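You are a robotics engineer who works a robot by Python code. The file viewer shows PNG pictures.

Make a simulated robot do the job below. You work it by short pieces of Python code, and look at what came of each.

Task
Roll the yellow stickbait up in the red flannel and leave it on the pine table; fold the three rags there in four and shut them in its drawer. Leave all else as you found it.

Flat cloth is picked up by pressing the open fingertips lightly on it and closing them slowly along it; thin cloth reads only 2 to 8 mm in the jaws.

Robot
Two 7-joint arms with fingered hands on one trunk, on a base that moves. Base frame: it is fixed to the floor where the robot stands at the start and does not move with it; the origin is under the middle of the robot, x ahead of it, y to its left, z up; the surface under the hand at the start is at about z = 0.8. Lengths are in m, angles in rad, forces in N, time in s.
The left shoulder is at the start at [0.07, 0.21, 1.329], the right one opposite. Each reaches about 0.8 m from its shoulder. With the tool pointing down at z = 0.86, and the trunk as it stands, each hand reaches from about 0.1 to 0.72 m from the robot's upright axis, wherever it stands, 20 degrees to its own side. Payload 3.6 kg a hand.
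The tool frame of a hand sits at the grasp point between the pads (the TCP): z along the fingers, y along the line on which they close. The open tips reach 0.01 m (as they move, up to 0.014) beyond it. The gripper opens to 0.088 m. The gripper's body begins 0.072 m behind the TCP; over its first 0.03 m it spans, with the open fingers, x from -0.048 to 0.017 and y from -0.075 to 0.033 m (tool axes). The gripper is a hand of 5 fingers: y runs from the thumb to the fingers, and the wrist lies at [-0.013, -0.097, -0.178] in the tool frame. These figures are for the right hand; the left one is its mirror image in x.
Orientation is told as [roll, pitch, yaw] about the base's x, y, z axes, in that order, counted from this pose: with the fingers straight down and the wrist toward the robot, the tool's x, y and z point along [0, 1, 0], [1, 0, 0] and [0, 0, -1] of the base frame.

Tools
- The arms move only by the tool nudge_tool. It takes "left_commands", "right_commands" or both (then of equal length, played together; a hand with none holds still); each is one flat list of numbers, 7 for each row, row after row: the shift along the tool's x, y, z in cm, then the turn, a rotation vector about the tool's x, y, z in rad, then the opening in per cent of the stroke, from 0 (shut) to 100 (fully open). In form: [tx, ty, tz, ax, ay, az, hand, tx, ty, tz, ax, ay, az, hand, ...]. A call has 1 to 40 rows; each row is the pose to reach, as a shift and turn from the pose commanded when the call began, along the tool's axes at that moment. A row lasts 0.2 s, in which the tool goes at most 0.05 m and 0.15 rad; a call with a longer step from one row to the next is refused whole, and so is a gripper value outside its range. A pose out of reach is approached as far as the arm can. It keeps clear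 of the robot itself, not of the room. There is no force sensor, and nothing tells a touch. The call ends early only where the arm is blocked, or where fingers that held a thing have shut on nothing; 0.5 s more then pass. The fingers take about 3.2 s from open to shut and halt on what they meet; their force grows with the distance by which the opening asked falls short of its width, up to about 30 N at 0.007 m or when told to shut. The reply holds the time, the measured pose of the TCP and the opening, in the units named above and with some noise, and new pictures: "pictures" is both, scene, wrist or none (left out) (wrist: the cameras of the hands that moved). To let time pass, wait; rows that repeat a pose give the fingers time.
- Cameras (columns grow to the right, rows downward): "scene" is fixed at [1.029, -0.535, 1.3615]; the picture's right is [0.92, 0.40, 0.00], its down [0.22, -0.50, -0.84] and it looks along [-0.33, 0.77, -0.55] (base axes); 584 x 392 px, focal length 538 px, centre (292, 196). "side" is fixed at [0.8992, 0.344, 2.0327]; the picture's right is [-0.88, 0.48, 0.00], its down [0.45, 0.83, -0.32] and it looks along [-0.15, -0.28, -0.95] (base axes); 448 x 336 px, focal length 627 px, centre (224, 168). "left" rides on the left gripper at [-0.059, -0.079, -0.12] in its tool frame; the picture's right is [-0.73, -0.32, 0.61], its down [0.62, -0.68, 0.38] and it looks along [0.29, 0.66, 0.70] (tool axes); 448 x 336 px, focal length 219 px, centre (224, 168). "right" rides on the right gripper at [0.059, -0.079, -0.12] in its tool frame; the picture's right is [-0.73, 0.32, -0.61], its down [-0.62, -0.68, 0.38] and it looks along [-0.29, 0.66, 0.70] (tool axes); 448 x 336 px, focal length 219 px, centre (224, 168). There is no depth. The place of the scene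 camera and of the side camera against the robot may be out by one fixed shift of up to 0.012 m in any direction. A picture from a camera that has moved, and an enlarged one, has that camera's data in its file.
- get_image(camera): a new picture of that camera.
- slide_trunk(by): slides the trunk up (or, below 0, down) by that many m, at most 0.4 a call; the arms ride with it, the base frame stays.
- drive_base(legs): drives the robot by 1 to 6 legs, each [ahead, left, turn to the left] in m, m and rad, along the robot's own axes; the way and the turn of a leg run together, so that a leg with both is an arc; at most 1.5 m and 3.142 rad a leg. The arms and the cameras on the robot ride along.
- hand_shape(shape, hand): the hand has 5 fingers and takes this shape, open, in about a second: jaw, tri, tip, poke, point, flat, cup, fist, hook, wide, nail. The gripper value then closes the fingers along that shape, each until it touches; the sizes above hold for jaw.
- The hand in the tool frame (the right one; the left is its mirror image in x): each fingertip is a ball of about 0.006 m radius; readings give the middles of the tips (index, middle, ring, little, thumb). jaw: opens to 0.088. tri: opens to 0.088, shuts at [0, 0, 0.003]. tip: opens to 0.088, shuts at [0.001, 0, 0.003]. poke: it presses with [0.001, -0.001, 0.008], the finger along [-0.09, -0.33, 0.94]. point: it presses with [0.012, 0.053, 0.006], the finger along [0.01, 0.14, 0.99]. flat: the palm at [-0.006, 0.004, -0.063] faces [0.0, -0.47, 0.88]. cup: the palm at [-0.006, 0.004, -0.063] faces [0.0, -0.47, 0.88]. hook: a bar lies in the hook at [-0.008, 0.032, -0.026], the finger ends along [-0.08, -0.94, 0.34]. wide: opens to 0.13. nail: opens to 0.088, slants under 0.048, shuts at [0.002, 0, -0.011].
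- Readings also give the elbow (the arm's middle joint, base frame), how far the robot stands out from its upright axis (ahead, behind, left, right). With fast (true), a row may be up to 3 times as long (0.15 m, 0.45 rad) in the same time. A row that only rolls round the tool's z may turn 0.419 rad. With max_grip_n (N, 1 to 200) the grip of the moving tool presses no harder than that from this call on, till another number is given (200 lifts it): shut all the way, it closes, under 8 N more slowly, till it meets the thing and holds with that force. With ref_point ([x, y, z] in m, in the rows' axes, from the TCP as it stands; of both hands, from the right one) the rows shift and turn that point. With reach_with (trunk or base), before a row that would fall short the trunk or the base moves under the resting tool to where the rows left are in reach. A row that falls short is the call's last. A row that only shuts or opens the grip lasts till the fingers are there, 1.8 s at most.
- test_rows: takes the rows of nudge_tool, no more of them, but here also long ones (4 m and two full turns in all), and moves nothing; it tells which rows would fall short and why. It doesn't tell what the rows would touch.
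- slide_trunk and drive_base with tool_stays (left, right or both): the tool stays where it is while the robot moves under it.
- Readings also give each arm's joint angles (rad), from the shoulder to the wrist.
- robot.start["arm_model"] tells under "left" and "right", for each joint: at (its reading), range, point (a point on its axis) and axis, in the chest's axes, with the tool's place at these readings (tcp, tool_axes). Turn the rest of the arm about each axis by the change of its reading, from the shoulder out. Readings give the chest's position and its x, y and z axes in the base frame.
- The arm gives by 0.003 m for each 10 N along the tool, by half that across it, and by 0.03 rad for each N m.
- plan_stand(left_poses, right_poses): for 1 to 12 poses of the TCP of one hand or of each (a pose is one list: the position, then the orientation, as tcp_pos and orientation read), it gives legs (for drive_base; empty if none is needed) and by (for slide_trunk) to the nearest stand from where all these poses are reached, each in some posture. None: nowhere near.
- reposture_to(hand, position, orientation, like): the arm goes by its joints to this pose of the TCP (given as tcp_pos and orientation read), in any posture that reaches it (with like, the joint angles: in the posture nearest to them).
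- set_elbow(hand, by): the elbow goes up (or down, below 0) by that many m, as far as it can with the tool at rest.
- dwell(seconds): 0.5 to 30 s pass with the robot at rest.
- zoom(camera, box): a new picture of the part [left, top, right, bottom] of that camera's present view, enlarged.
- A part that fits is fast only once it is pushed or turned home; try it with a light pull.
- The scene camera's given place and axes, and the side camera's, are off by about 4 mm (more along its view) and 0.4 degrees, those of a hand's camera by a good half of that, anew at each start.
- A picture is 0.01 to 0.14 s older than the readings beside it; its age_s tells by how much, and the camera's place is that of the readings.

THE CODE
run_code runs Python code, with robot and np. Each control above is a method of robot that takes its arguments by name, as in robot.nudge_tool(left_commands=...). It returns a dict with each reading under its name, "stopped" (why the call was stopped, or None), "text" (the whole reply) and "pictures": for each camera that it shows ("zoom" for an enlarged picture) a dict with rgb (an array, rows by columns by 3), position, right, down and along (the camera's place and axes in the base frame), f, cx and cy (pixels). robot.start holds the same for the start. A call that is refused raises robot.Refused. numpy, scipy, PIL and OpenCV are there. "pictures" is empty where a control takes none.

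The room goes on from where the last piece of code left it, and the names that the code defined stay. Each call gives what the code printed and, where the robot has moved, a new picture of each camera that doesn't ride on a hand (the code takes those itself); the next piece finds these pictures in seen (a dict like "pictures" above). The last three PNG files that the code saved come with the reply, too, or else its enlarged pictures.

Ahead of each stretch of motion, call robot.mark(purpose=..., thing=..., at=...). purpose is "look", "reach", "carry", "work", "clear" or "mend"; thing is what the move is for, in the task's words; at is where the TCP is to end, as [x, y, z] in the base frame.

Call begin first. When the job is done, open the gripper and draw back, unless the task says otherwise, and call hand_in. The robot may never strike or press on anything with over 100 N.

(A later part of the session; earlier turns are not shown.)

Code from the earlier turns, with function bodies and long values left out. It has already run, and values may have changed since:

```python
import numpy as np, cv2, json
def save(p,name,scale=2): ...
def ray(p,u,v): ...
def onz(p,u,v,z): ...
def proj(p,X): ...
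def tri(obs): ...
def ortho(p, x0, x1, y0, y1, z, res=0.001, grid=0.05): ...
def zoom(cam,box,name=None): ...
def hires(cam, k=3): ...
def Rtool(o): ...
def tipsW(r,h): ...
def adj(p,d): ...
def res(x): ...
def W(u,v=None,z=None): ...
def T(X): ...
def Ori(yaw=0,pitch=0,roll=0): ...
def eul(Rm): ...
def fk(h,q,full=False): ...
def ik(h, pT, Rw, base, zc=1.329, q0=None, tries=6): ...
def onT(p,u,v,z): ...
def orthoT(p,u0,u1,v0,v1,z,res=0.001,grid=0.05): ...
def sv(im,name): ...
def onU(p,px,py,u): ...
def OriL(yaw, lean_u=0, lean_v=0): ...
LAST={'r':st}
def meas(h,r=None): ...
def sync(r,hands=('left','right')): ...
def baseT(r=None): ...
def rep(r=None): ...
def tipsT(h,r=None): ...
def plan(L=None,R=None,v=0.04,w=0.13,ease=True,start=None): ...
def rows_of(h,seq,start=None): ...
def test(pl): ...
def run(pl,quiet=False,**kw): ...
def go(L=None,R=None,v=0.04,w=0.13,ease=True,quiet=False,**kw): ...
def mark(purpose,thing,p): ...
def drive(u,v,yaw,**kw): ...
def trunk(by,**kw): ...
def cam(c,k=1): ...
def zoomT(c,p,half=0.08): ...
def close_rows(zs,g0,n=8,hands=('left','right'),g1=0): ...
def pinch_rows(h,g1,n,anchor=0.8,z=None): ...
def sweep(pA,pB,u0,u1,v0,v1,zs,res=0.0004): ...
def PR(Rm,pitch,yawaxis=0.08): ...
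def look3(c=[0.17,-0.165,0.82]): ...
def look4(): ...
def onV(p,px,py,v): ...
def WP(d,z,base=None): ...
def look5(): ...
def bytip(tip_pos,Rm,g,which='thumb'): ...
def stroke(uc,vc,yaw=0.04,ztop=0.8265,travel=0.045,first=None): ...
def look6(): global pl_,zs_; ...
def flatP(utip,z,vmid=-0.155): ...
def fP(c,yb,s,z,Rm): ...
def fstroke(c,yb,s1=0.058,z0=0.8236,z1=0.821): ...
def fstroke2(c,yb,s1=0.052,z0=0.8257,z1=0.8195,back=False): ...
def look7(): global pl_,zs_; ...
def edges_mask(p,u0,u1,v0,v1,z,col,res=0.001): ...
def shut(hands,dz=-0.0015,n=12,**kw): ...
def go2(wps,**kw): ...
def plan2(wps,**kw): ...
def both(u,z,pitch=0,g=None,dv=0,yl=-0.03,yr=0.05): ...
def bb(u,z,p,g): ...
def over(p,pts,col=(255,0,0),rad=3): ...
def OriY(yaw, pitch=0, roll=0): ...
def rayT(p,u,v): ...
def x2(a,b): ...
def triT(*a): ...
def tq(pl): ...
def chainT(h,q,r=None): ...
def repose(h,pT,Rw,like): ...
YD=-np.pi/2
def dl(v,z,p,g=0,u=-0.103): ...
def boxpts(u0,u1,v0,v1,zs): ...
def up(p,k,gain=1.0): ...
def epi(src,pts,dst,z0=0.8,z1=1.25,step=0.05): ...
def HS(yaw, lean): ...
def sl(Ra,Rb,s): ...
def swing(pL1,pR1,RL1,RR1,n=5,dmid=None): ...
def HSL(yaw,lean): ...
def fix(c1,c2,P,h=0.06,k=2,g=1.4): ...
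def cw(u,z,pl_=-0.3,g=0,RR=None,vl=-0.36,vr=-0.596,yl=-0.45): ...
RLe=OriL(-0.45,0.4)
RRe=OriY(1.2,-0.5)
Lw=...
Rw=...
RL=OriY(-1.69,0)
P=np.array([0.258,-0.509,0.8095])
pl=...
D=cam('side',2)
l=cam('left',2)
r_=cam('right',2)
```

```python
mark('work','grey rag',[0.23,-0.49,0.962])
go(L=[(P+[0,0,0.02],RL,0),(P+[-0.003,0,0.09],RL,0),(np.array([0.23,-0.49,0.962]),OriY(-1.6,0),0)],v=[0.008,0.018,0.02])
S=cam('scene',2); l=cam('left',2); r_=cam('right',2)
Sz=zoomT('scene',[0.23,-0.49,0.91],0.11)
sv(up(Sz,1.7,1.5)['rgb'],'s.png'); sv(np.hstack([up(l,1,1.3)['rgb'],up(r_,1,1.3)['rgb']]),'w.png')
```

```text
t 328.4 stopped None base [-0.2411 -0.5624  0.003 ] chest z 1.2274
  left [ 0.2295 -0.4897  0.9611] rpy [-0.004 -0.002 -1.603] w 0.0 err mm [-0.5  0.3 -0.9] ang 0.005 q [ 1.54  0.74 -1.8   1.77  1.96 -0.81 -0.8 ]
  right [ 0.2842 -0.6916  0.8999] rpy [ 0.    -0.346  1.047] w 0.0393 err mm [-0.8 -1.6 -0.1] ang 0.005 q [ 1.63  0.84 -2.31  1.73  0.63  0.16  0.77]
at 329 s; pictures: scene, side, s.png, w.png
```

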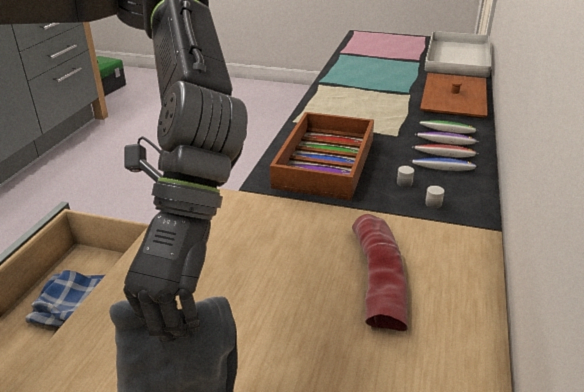

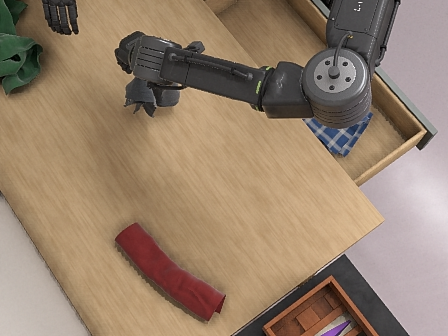

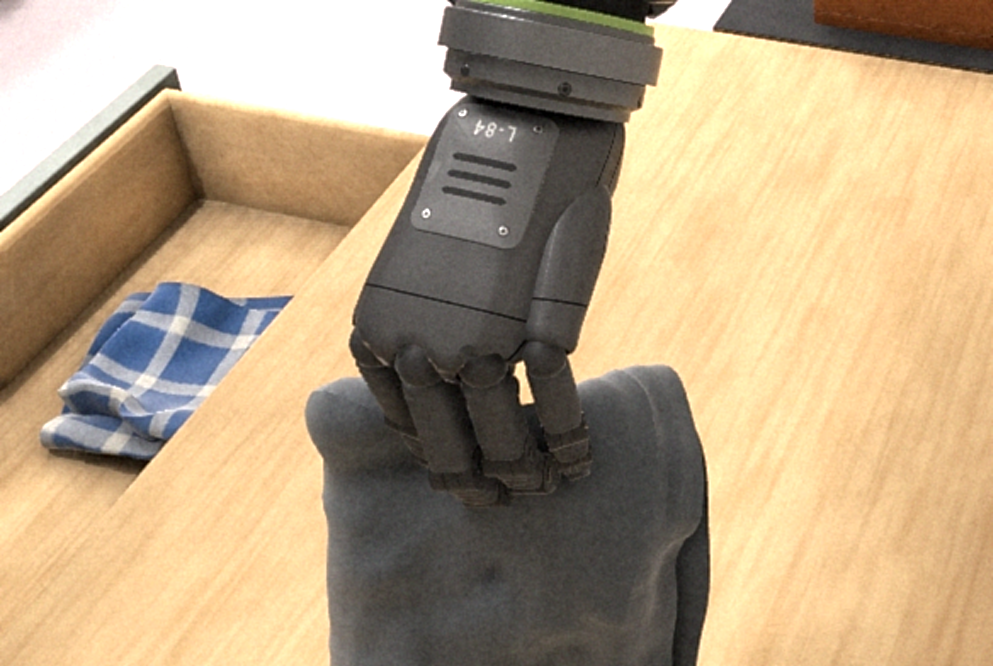

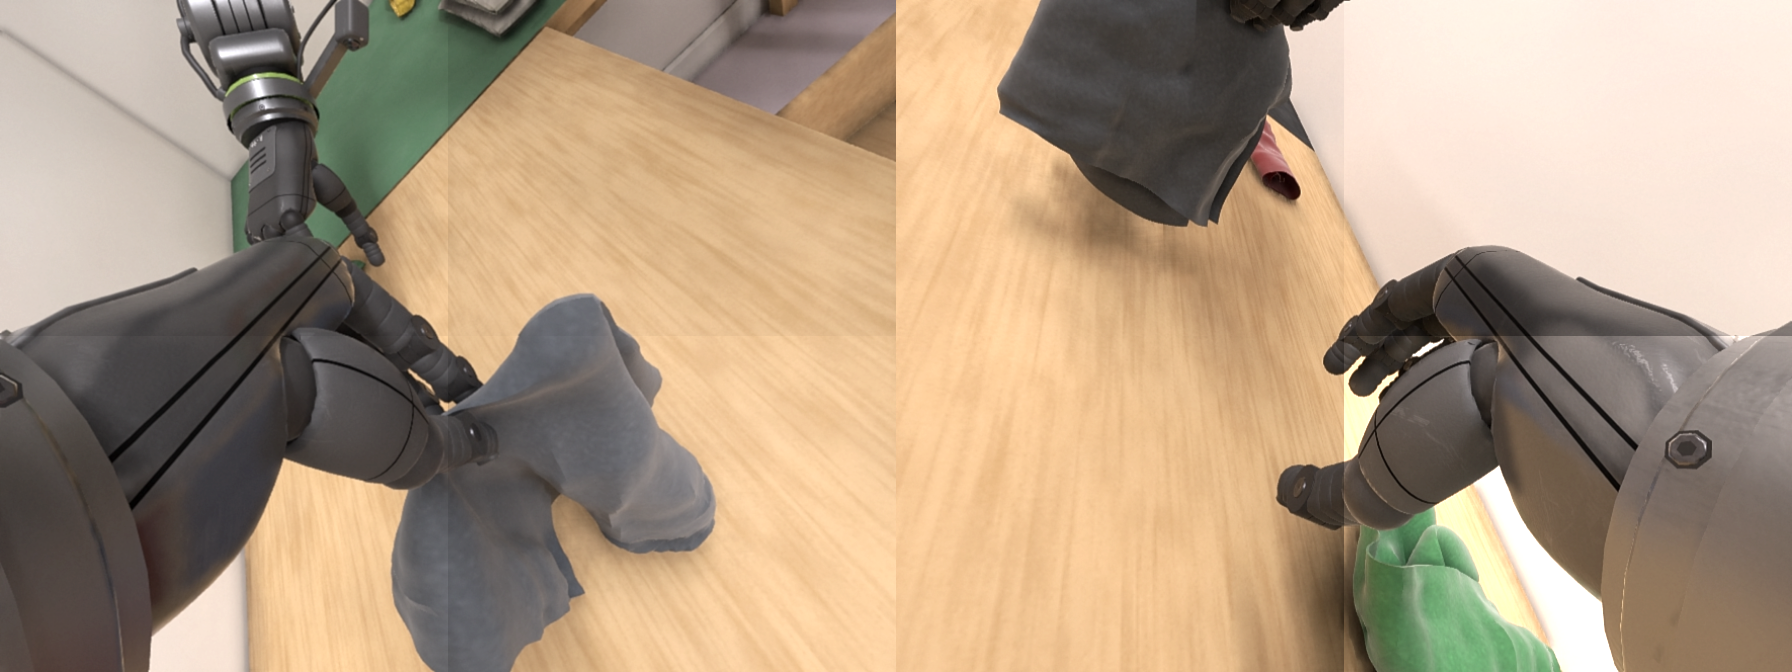

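```python
mark('carry','grey rag',[-0.103,-0.455,0.714])
drive(-0.35,-0.585,0.003)
carry=[(np.array([0.0,-0.44,0.965]),OriY(YD,0.15),0),dl(-0.36,0.93,0.35,u=-0.098),dl(-0.335,0.865,0.43),dl(-0.333,0.83,0.45)]
lay=[dl(-0.343,0.812,0.47),dl(-0.368,0.793,0.5),dl(-0.402,0.765,0.53),dl(-0.432,0.737,0.57),dl(-0.452,0.713,0.6)]
print(tq(plan(L=carry)),tq(plan(L=carry+lay+[dl(-0.5,0.74,0.4),dl(-0.51,0.81,0.2)])))
```

```text
t 330.8 stopped None base [-0.3488 -0.5869  0.006 ] chest z 1.2274
  left [ 0.1211 -0.5129  0.9614] rpy [ 0.     0.    -1.603] w 0.0 err mm [0. 0. 0.] ang 0.0 q [ 1.54  0.74 -1.81  1.78  1.95 -0.81 -0.79]
  right [ 0.1766 -0.7146  0.8998] rpy [-0.002 -0.346  1.047] w 0.0393 err mm [0. 0. 0.] ang 0.0 q [ 1.63  0.84 -2.31  1.73  0.63  0.16  0.77]
(11, 'left hand would fall short: row 7, 8 (row 7: joint 4 at its end (1 is at the shoulder); short by 0.039 m and 0.052 rad; another posture of the arm reaches the last pose; with reach_with the robot looks for a place from which the r') (19, 'left hand would fall short: row 7, 8, 9 (row 7: joint 4 at its end (1 is at the shoulder); short by 0.031 m and 0.052 rad; another posture of the arm reaches the last pose; with reach_with the robot looks for a place from which th')
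at 331 s; pictures: scene, side
```

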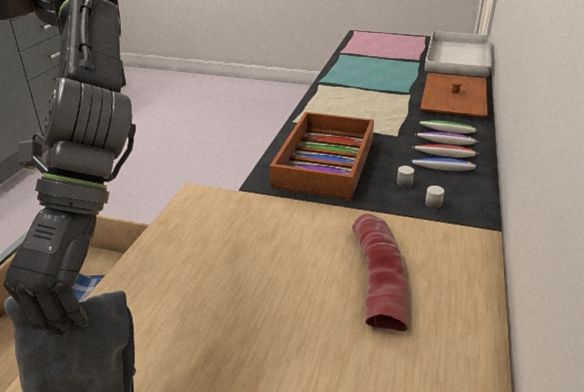

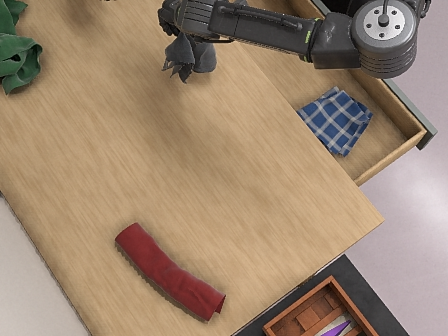

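```python
trunk(0.075)
carry=[(np.array([0.0,-0.44,0.975]),OriY(YD,0.15),0),dl(-0.365,0.925,0.35,u=-0.092),dl(-0.337,0.865,0.43),dl(-0.333,0.83,0.45)]
pl=plan(L=carry,v=[0.04,0.035,0.025,0.016]); t1=tq(pl); print(t1,tq(plan(L=carry+lay+[dl(-0.5,0.74,0.4),dl(-0.51,0.81,0.2)])))
if 'every row' in t1[1]:
    run(pl)
    Dz=zoomT('side',[-0.1,-0.36,0.76],0.13); Sz=zoomT('scene',[-0.1,-0.33,0.76],0.13); l=cam('left',2)
    sv(up(Dz,2,1.2)['rgb'],'d.png'); sv(up(Sz,1.6,1.3)['rgb'],'s.png'); sv(up(l,1,1.2)['rgb'],'w.png')
```

```text
t 333.7 stopped None base [-0.3488 -0.5869  0.006 ] chest z 1.304
  left [ 0.1216 -0.513   1.0357] rpy [-0.002  0.    -1.603] w 0.0 err mm [0. 0. 0.] ang 0.0 q [ 1.53  0.74 -1.8   1.77  1.94 -0.81 -0.79]
  right [ 0.177  -0.7143  0.9742] rpy [ 0.    -0.346  1.049] w 0.0393 err mm [0. 0. 0.] ang 0.0 q [ 1.62  0.84 -2.3   1.72  0.63  0.16  0.77]
(14, 'every row is in reach') (19, 'every row is in reach')
t 337.0 stopped None base [-0.3488 -0.5869  0.006 ] chest z 1.3023
  left [-0.1029 -0.3327  0.8303] rpy [ 0.002  0.452 -1.569] w 0.0 err mm [0.1 0.3 0.3] ang 0.003 q [ 1.1   1.14 -2.15  2.17  0.74 -0.76 -0.22]
  right [ 0.1768 -0.714   0.9748] rpy [-0.002 -0.346  1.047] w 0.0393 err mm [-0.3  0.3  0.6] ang 0.003 q [ 1.63  0.84 -2.31  1.73  0.63  0.16  0.78]
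at 337 s; pictures: scene, side, d.png, s.png, w.png
```

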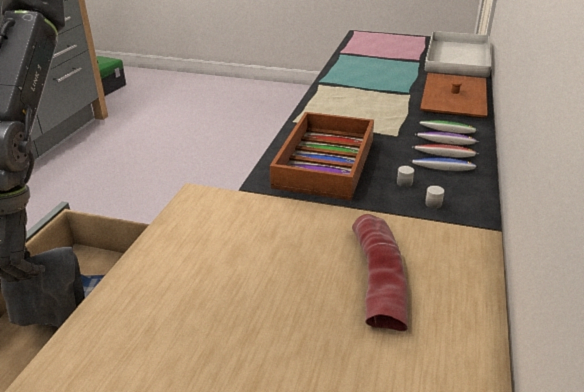

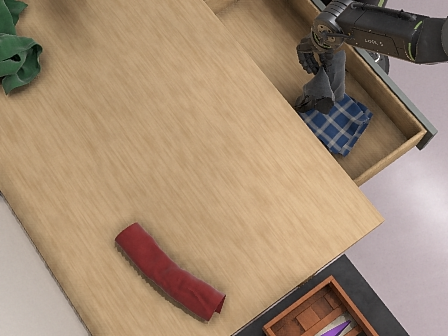

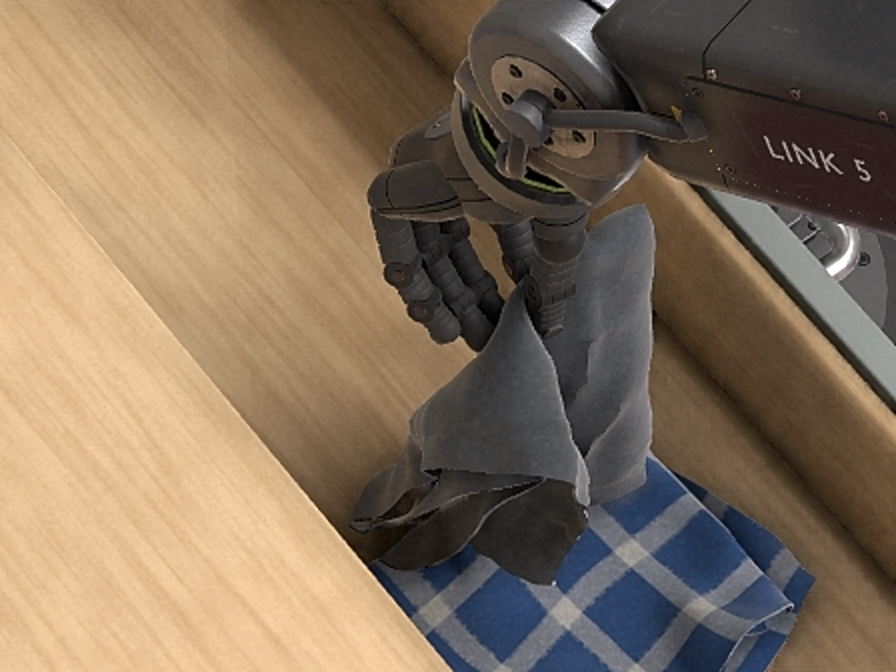

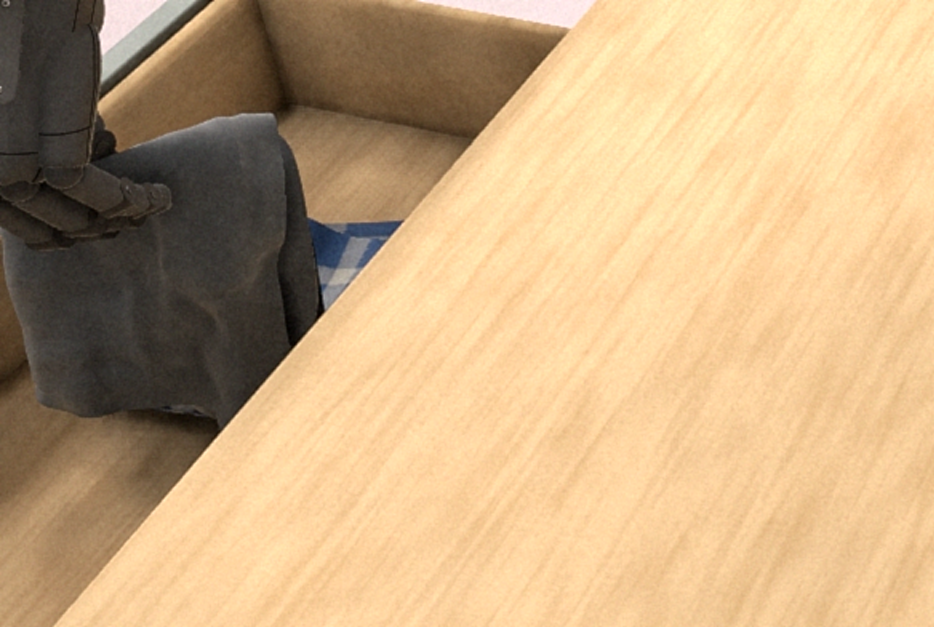

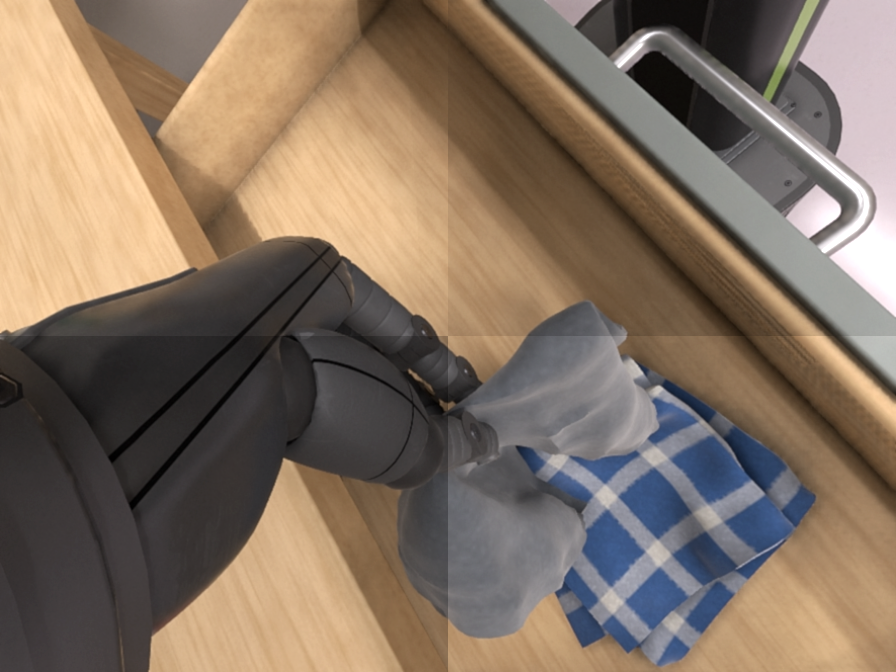

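```python
lay=[dl(-0.343,0.815,0.47),dl(-0.368,0.795,0.5),dl(-0.402,0.765,0.53),dl(-0.432,0.737,0.57),dl(-0.452,0.713,0.6)]
go(L=lay,v=0.014)
Dz=zoomT('side',[-0.1,-0.38,0.72],0.13); l=cam('left',2)
sv(up(Dz,2,1.2)['rgb'],'d.png'); sv(up(l,1,1.2)['rgb'],'w.png')
```

```text
t 341.7 stopped None base [-0.3488 -0.5869  0.006 ] chest z 1.3025
  left [-0.103  -0.4517  0.7136] rpy [ 0.003  0.599 -1.568] w 0.0 err mm [0.  0.3 0.6] ang 0.003 q [ 0.8   0.52 -2.05  1.7   0.6  -0.93  0.1 ]
  right [ 0.1767 -0.7146  0.9747] rpy [ 0.    -0.346  1.047] w 0.0393 err mm [-0.3 -0.3  0.5] ang 0.002 q [ 1.63  0.84 -2.31  1.73  0.63  0.16  0.78]
at 342 s; pictures: scene, side, d.png, w.png
```

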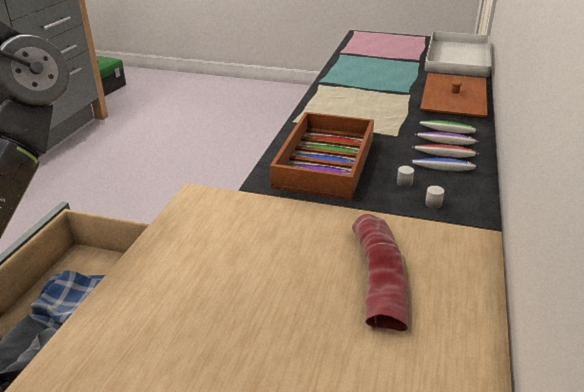

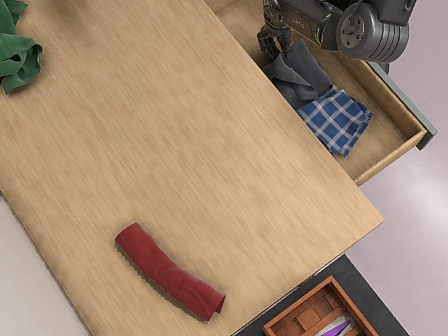

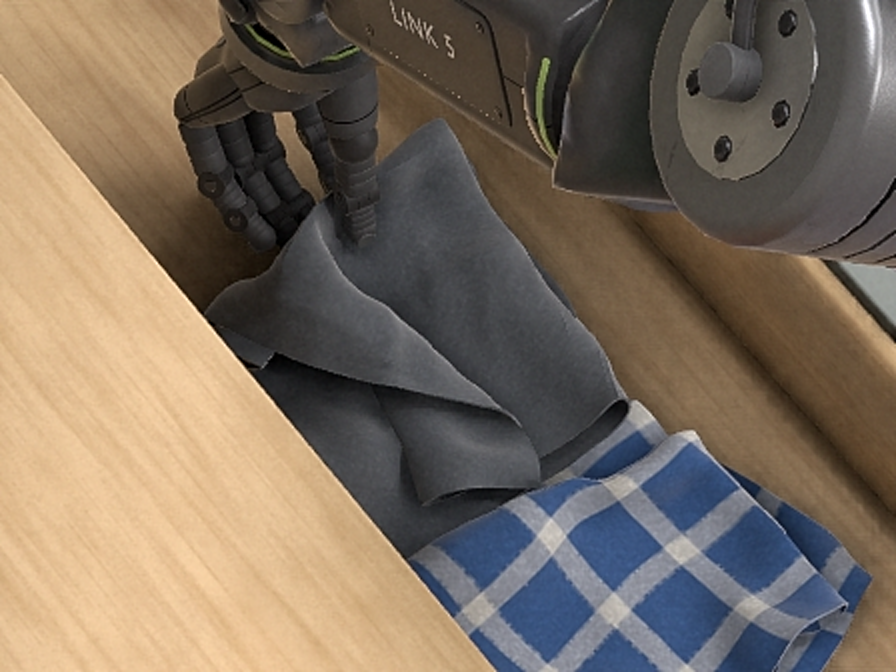

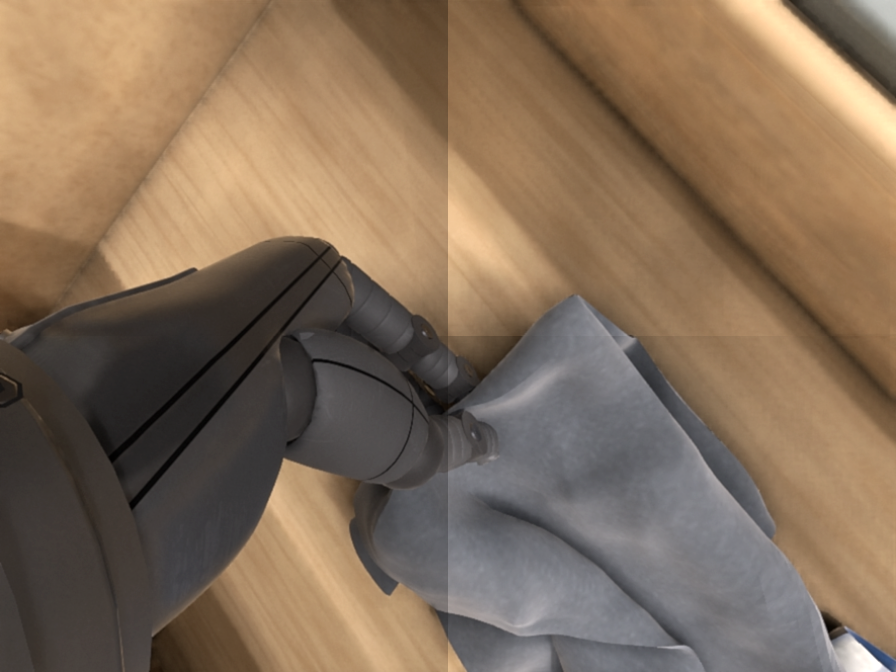

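```python
mark('clear','grey rag',[-0.103,-0.50,0.80])
rel=[dl(-0.454,0.715,0.6,22),dl(-0.464,0.72,0.55,32),dl(-0.492,0.733,0.42,38),dl(-0.50,0.80,0.3,42)]
run(plan(L=rel,v=[0.008,0.01,0.012,0.03]))
Dz=zoomT('side',[-0.1,-0.39,0.71],0.09); Sz=zoomT('scene',[-0.1,-0.39,0.71],0.09); l=cam('left',2)
Du=up(Dz,2.2,1.35); Su=up(Sz,1.7,1.5); Lu=up(l,1.1,1.3)
sv(Du['rgb'],'d.png'); sv(Su['rgb'],'s.png'); sv(Lu['rgb'],'w.png')
```

```text
t 344.9 stopped None base [-0.3488 -0.5869  0.006 ] chest z 1.3027
  left [-0.103  -0.4988  0.8   ] rpy [ 0.002  0.3   -1.571] w 0.0366 err mm [-0.   1.2  0. ] ang 0.002 q [ 0.9   0.69 -1.99  2.03  0.61 -0.82  0.11]
  right [ 0.1766 -0.7143  0.9748] rpy [ 0.    -0.346  1.047] w 0.0393 err mm [-0.4  0.1  0.6] ang 0.002 q [ 1.63  0.84 -2.31  1.73  0.63  0.16  0.78]
at 345 s; pictures: scene, side, d.png, s.png, w.png
```

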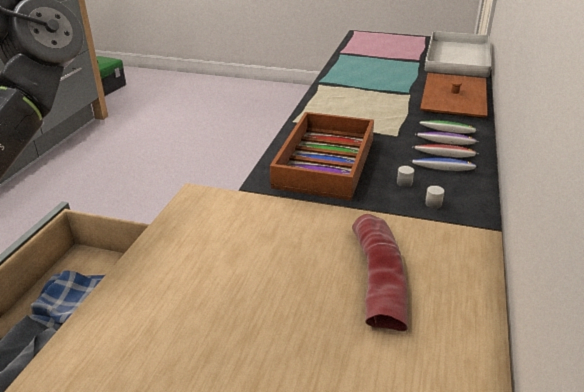

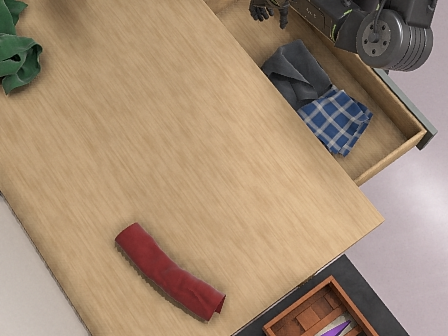

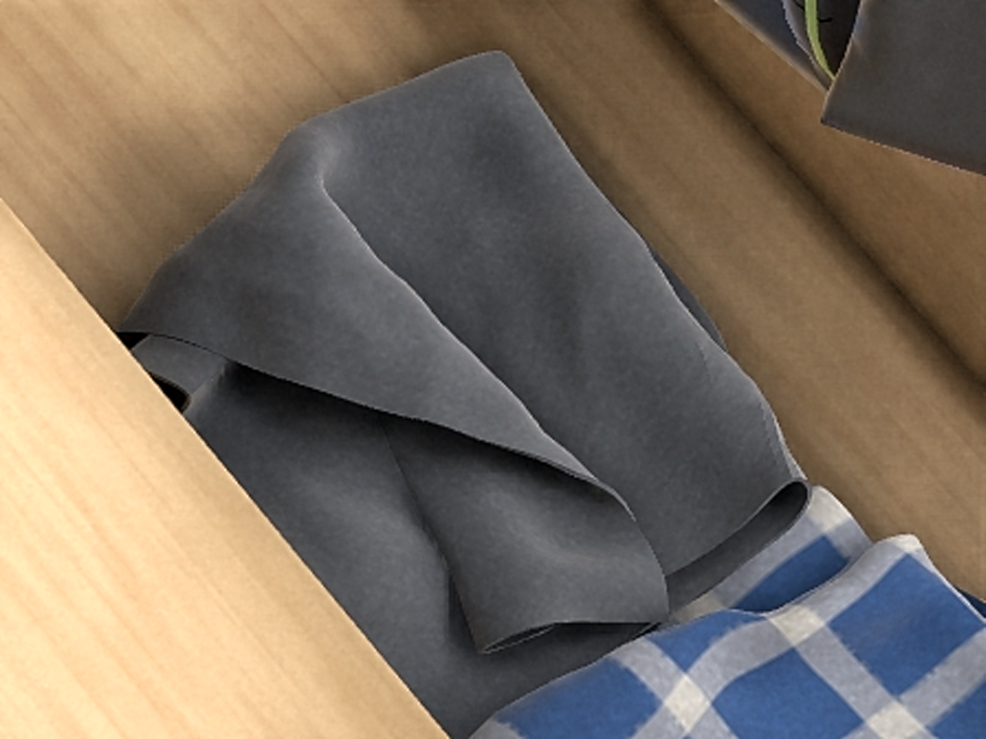

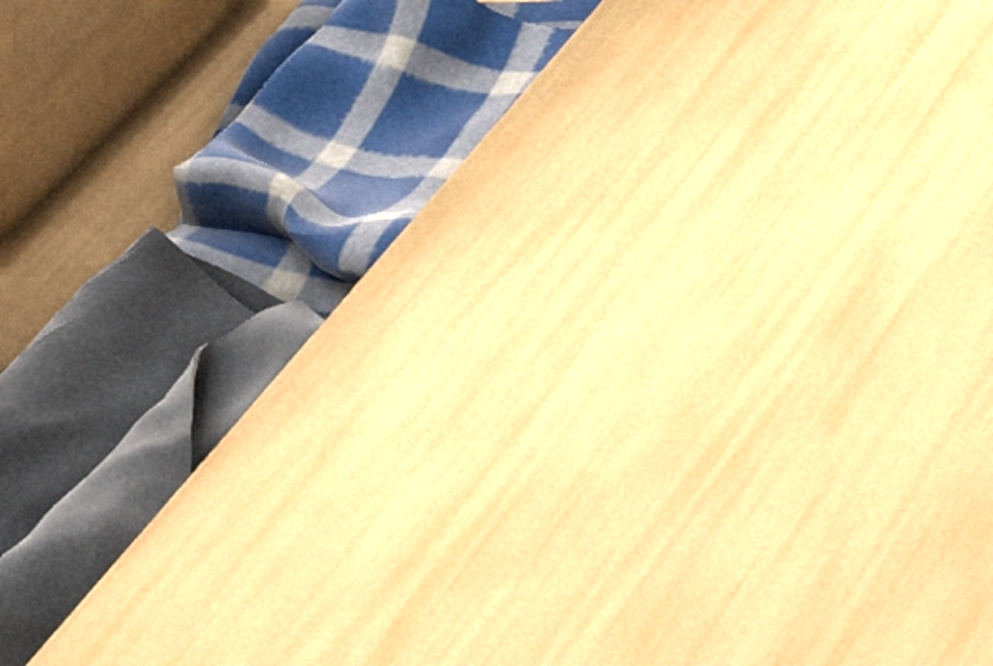

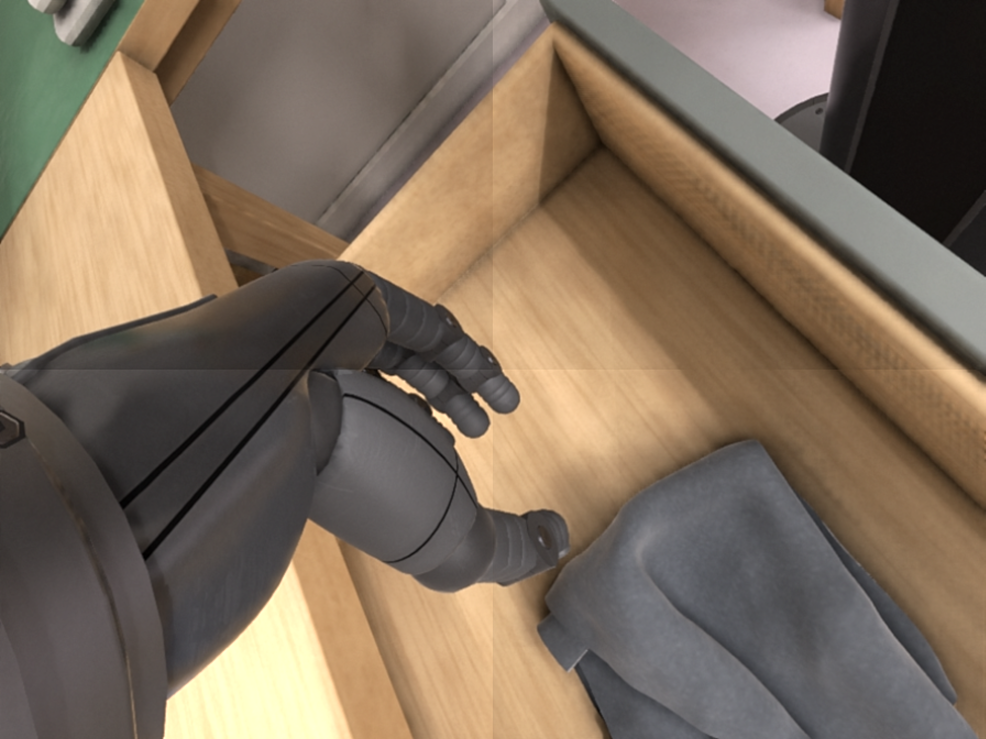

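```python
print('corner',triT((Du,665,622),(Su,300,300)))
print('cross',triT((Du,612,492),(Su,205,345)))
print('foldside corner',triT((Du,808,484),(Su,153,228)))
print('hem valley',triT((Du,668,575),(Su,262,312)))
print('centre corner',triT((Du,503,52),(Lu,757,441)))
print('ridge start',triT((Du,325,180),(Lu,645,570)))
print('fold end at z .705',onT(Du,485,653,0.705),onT(Du,385,425,0.705),'edge start',onT(Du,120,333,0.71))
sv(orthoT(Du,-0.2,0.0,-0.5,-0.28,0.708,res=0.0003,grid=0.02),'o.png')
```

```text
corner (array([-0.1014, -0.3215,  0.6879]), [array([ 0.8, -1.4]), array([1.4, 0.5])])
cross (array([-0.107 , -0.3526,  0.7002]), [array([-0.6,  1.1]), array([-1.1, -0.1])])
foldside corner (array([-0.1442, -0.3241,  0.7079]), [array([ 0.1, -0.1]), array([0.1, 0.2])])
hem valley (array([-0.1083, -0.33  ,  0.6899]), [array([-0.8,  1.4]), array([-1.4, -0.1])])
centre corner (array([-0.1658, -0.4682,  0.691 ]), [array([2.9, 0.6]), array([-1.8, -0.5])])
ridge start (array([-0.0964, -0.4516,  0.7199]), [array([12.8,  5.2]), array([-7.8, -4. ])])
fold end at z .705 [-0.0538 -0.3353  0.705 ] [-0.0716 -0.398   0.705 ] edge start [-0.0323 -0.4543  0.71  ]
at 345 s; pictures: o.png
```

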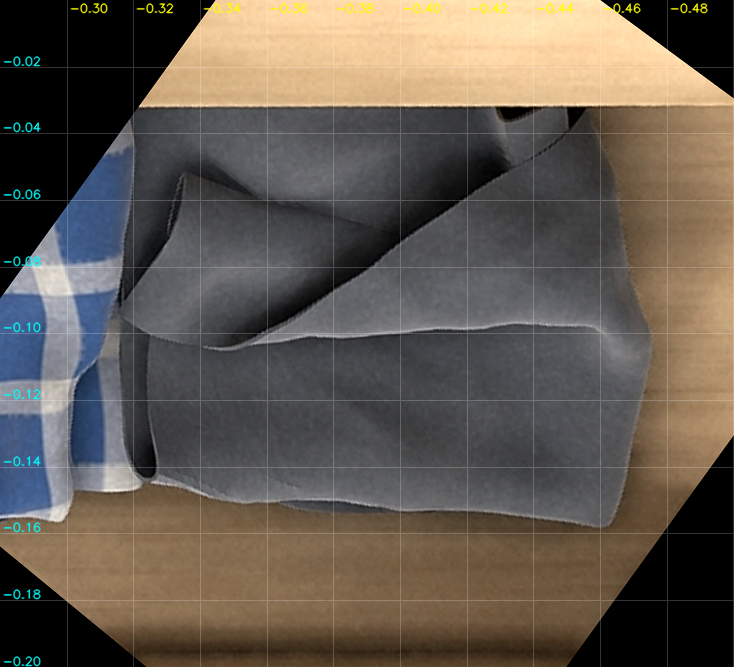

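```python
print('floor corner',onU(Lu,598,145,-0.205),onV(Lu,598,145,-0.648),'top',onU(Lu,553,25,-0.205))
ys=-0.3
sw0=[(np.array([-0.115,-0.42,0.79]),OriY(-0.95,0.05),15),(np.array([-0.127,-0.355,0.745]),OriY(ys,-0.15),3),(np.array([-0.126,-0.350,0.704]),OriY(ys,-0.15),3)]
sw1=[(np.array([-0.112,-0.353,0.7005]),OriY(ys,-0.15),3),(np.array([-0.06,-0.364,0.7005]),OriY(ys,-0.3),3),(np.array([-0.03,-0.369,0.703]),OriY(ys,-0.47),3)]
sw2=[(np.array([-0.04,-0.369,0.725]),OriY(ys,-0.47),3),(np.array([-0.07,-0.38,0.80]),OriY(ys,-0.3),20)]
print(tq(plan(L=sw0)),tq(plan(L=sw0+sw1+sw2)))
```

```text
floor corner [-0.205  -0.6353  0.7045] [-0.208  -0.648   0.6877] top [-0.205  -0.6124  0.8023]
(13, 'every row is in reach') (19, 'every row is in reach')
at 345 s; pictures: scene, side
```

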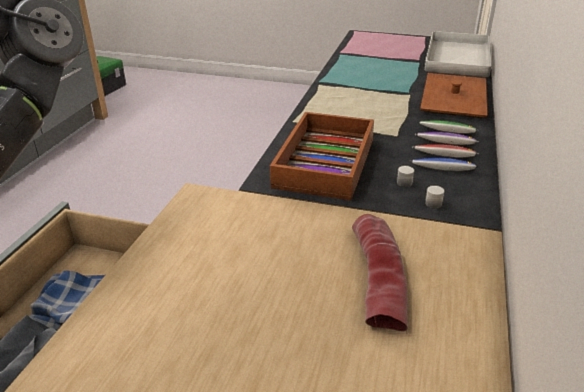

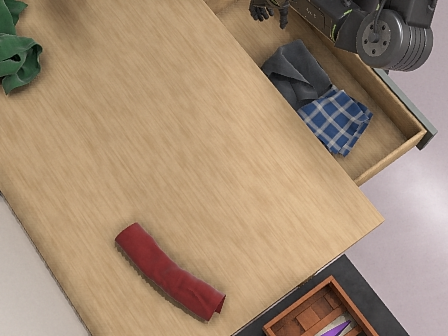

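```python
mark('mend','grey rag',[-0.03,-0.369,0.703])
sw0=[(np.array([-0.112,-0.42,0.79]),OriY(-0.95,0.05),15),(np.array([-0.121,-0.355,0.745]),OriY(ys,-0.15),3),(np.array([-0.12,-0.350,0.704]),OriY(ys,-0.15),3)]
go(L=sw0,v=[0.035,0.03,0.012]); print(tipsT('left'))
Dz=zoomT('side',[-0.1,-0.36,0.71],0.09); lz=zoomT('left',[-0.1,-0.35,0.70],0.07)
sv(np.hstack([up(Dz,2,1.4)['rgb'],up(lz,2,1.4)['rgb']]),'d.png')
```

```text
t 348.9 stopped None base [-0.3488 -0.5869  0.006 ] chest z 1.3021
  left [-0.1191 -0.3489  0.704 ] rpy [-0.002 -0.15  -0.302] w 0.003 err mm [0.9 1.1 0. ] ang 0.003 q [-0.27  0.92 -1.05  1.67 -1.16 -0.54  1.96]
  right [ 0.1766 -0.7139  0.9748] rpy [-0.002 -0.346  1.049] w 0.0393 err mm [-0.4  0.5  0.6] ang 0.002 q [ 1.63  0.84 -2.31  1.72  0.63  0.16  0.78]
[[-0.1141 -0.3562  0.702 ]
 [-0.1094 -0.3422  0.7012]
 [-0.1056 -0.329   0.7052]
 [-0.1005 -0.3172  0.7156]
 [-0.1258 -0.3466  0.7008]]
at 349 s; pictures: scene, side, d.png
```

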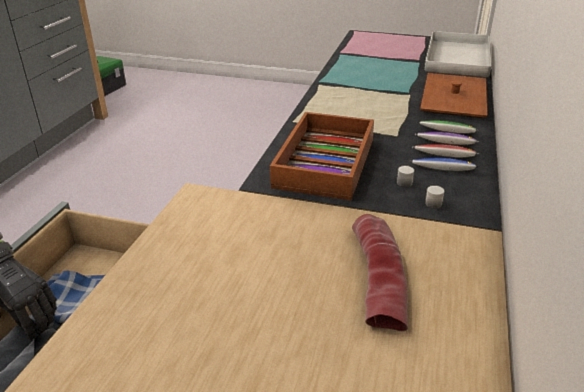

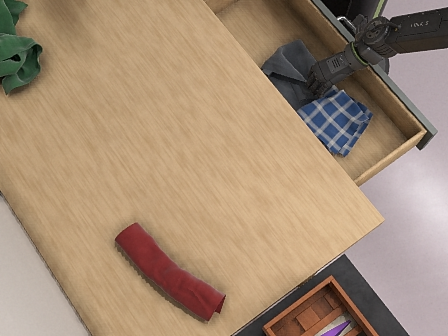

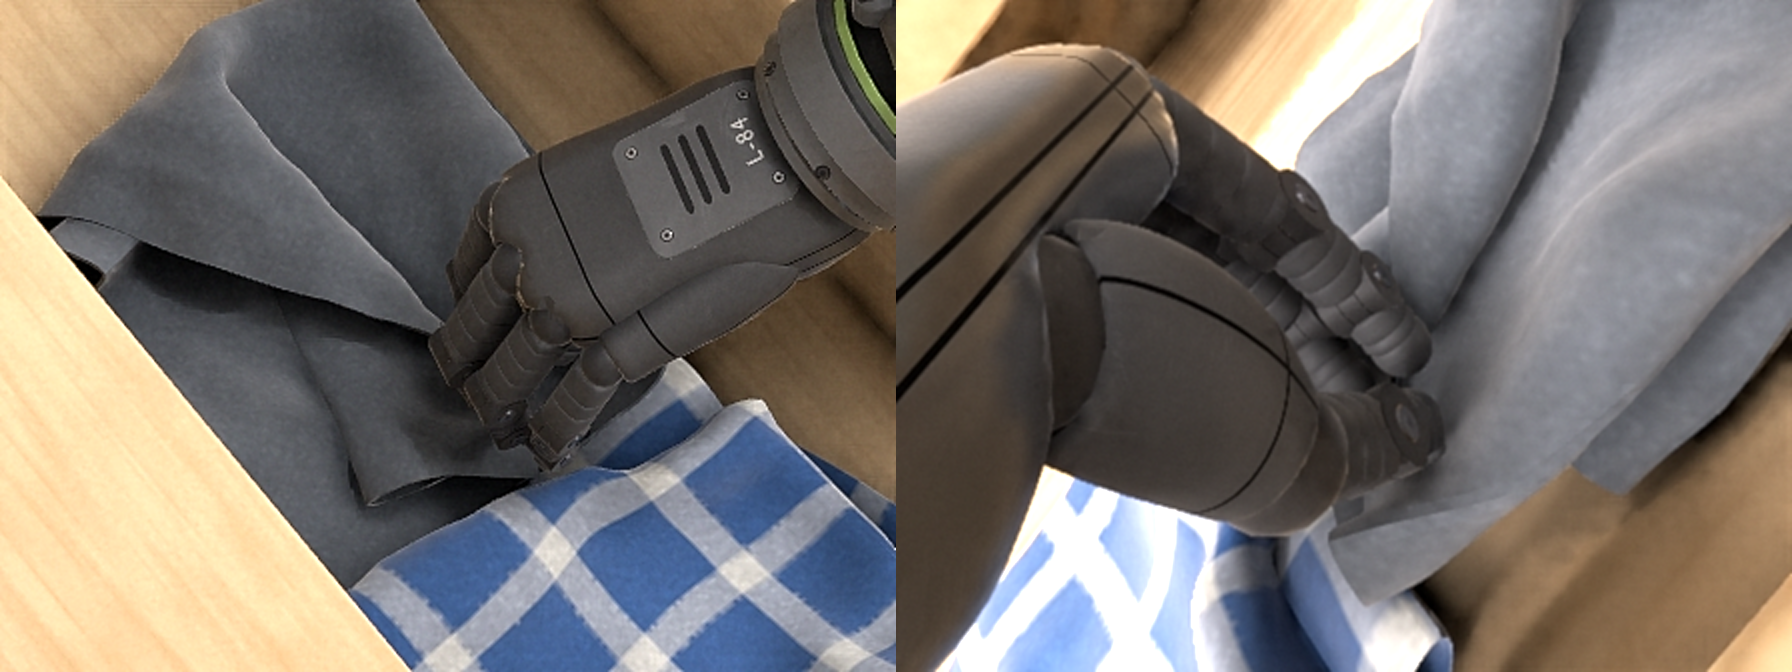

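```python
sw1=[(np.array([-0.108,-0.352,0.701]),OriY(ys,-0.15),3),(np.array([-0.062,-0.361,0.7005]),OriY(ys,-0.28),3),(np.array([-0.031,-0.366,0.7025]),OriY(ys,-0.47),3)]
go(L=sw1,v=0.009)
Dz=zoomT('side',[-0.1,-0.36,0.71],0.09); l=cam('left',2)
sv(np.hstack([up(Dz,2,1.4)['rgb'],up(l,1,1.4)['rgb']]),'d.png')
```

```text
t 351.6 stopped None base [-0.3488 -0.5869  0.006 ] chest z 1.3018
  left [-0.0306 -0.3656  0.7024] rpy [-0.004 -0.469 -0.302] w 0.003 err mm [ 0.4  0.4 -0.1] ang 0.005 q [-0.11  0.76 -1.09  1.38 -1.73 -0.65  2.5 ]
  right [ 0.1768 -0.7141  0.9748] rpy [-0.002 -0.346  1.047] w 0.0393 err mm [-0.3  0.2  0.6] ang 0.003 q [ 1.64  0.84 -2.31  1.72  0.63  0.16  0.78]
at 352 s; pictures: scene, side, d.png
```

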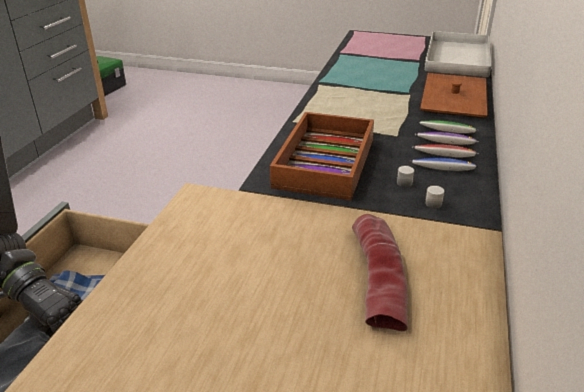

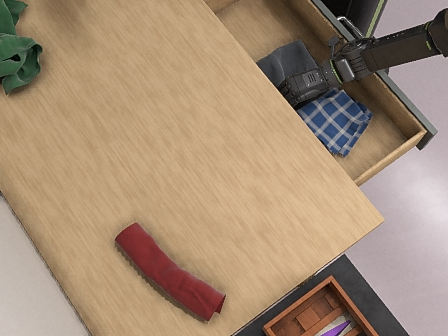

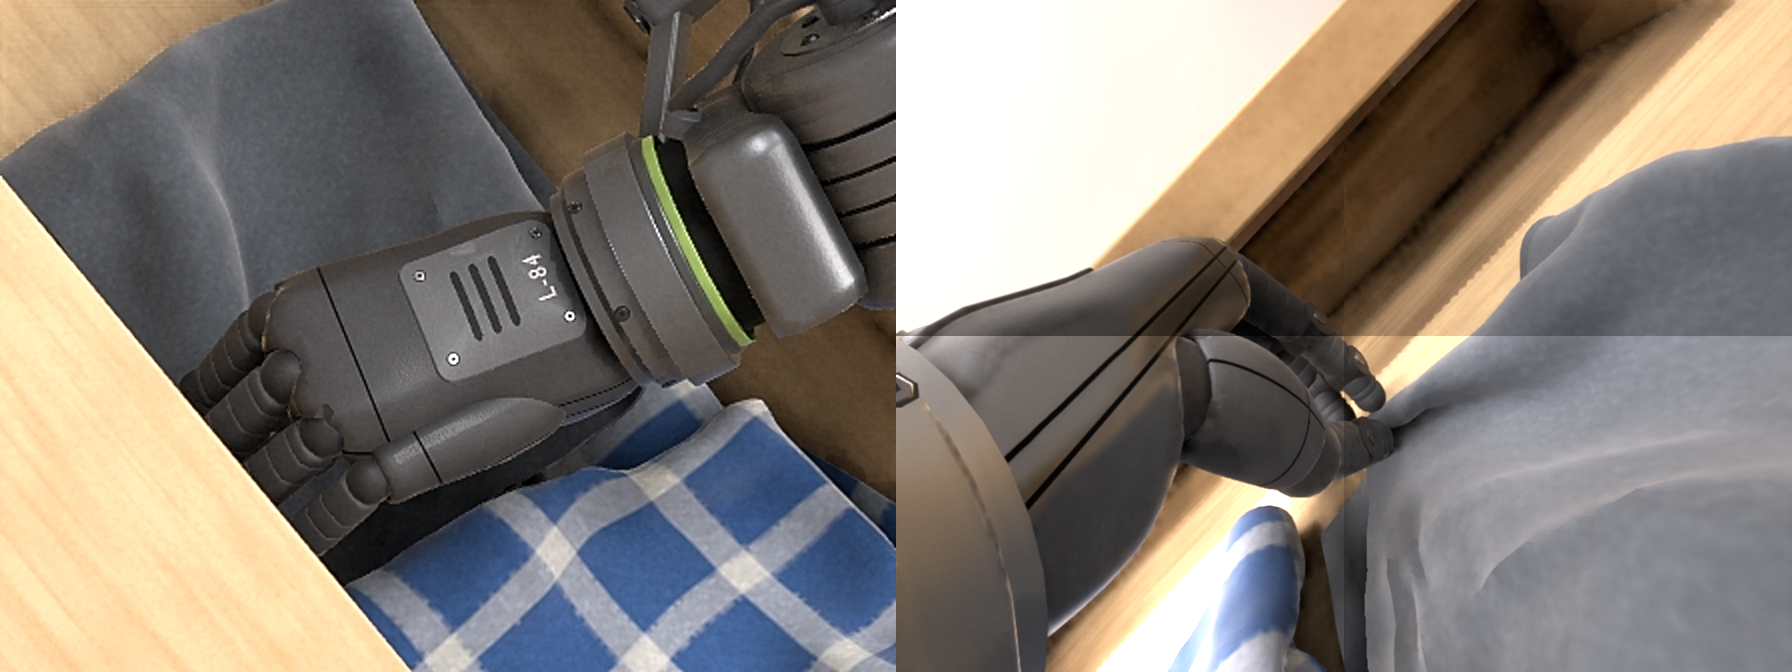

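```python
mark('clear','grey rag',[-0.03,-0.47,0.92])
pl=plan(L=[(np.array([-0.038,-0.367,0.725]),OriY(ys,-0.47),3),(np.array([-0.065,-0.39,0.81]),OriY(-0.35,-0.25),20),(np.array([-0.01,-0.48,0.92]),OriY(-0.5,-0.15),40)],v=[0.012,0.03,0.04]); print(tq(pl)); run(pl)
Dz=zoomT('side',[-0.1,-0.33,0.71],0.14); l=cam('left',2)
sv(orthoT(up(Dz,2,1.3),-0.22,0.02,-0.52,-0.12,0.695,res=0.0004),'o.png'); sv(up(l,1,1.3)['rgb'],'w.png')
Gz=zoomT('side',[0.41,-0.77,0.82],0.1); sv(up(Gz,2.2,1.3)['rgb'],'g.png')
```

```text
(11, 'every row is in reach')
t 354.4 stopped None base [-0.3488 -0.5869  0.006 ] chest z 1.302
  left [-0.01   -0.4794  0.9201] rpy [-0.002 -0.15  -0.501] w 0.034 err mm [-0.   0.6  0.1] ang 0.002 q [ 0.24  0.96 -1.14  2.38 -0.03 -1.    0.95]
  right [ 0.1767 -0.7142  0.9749] rpy [-0.002 -0.346  1.049] w 0.0393 err mm [-0.4  0.1  0.7] ang 0.002 q [ 1.64  0.84 -2.31  1.73  0.63  0.16  0.78]
at 354 s; pictures: scene, side, o.png, w.png, g.png
```

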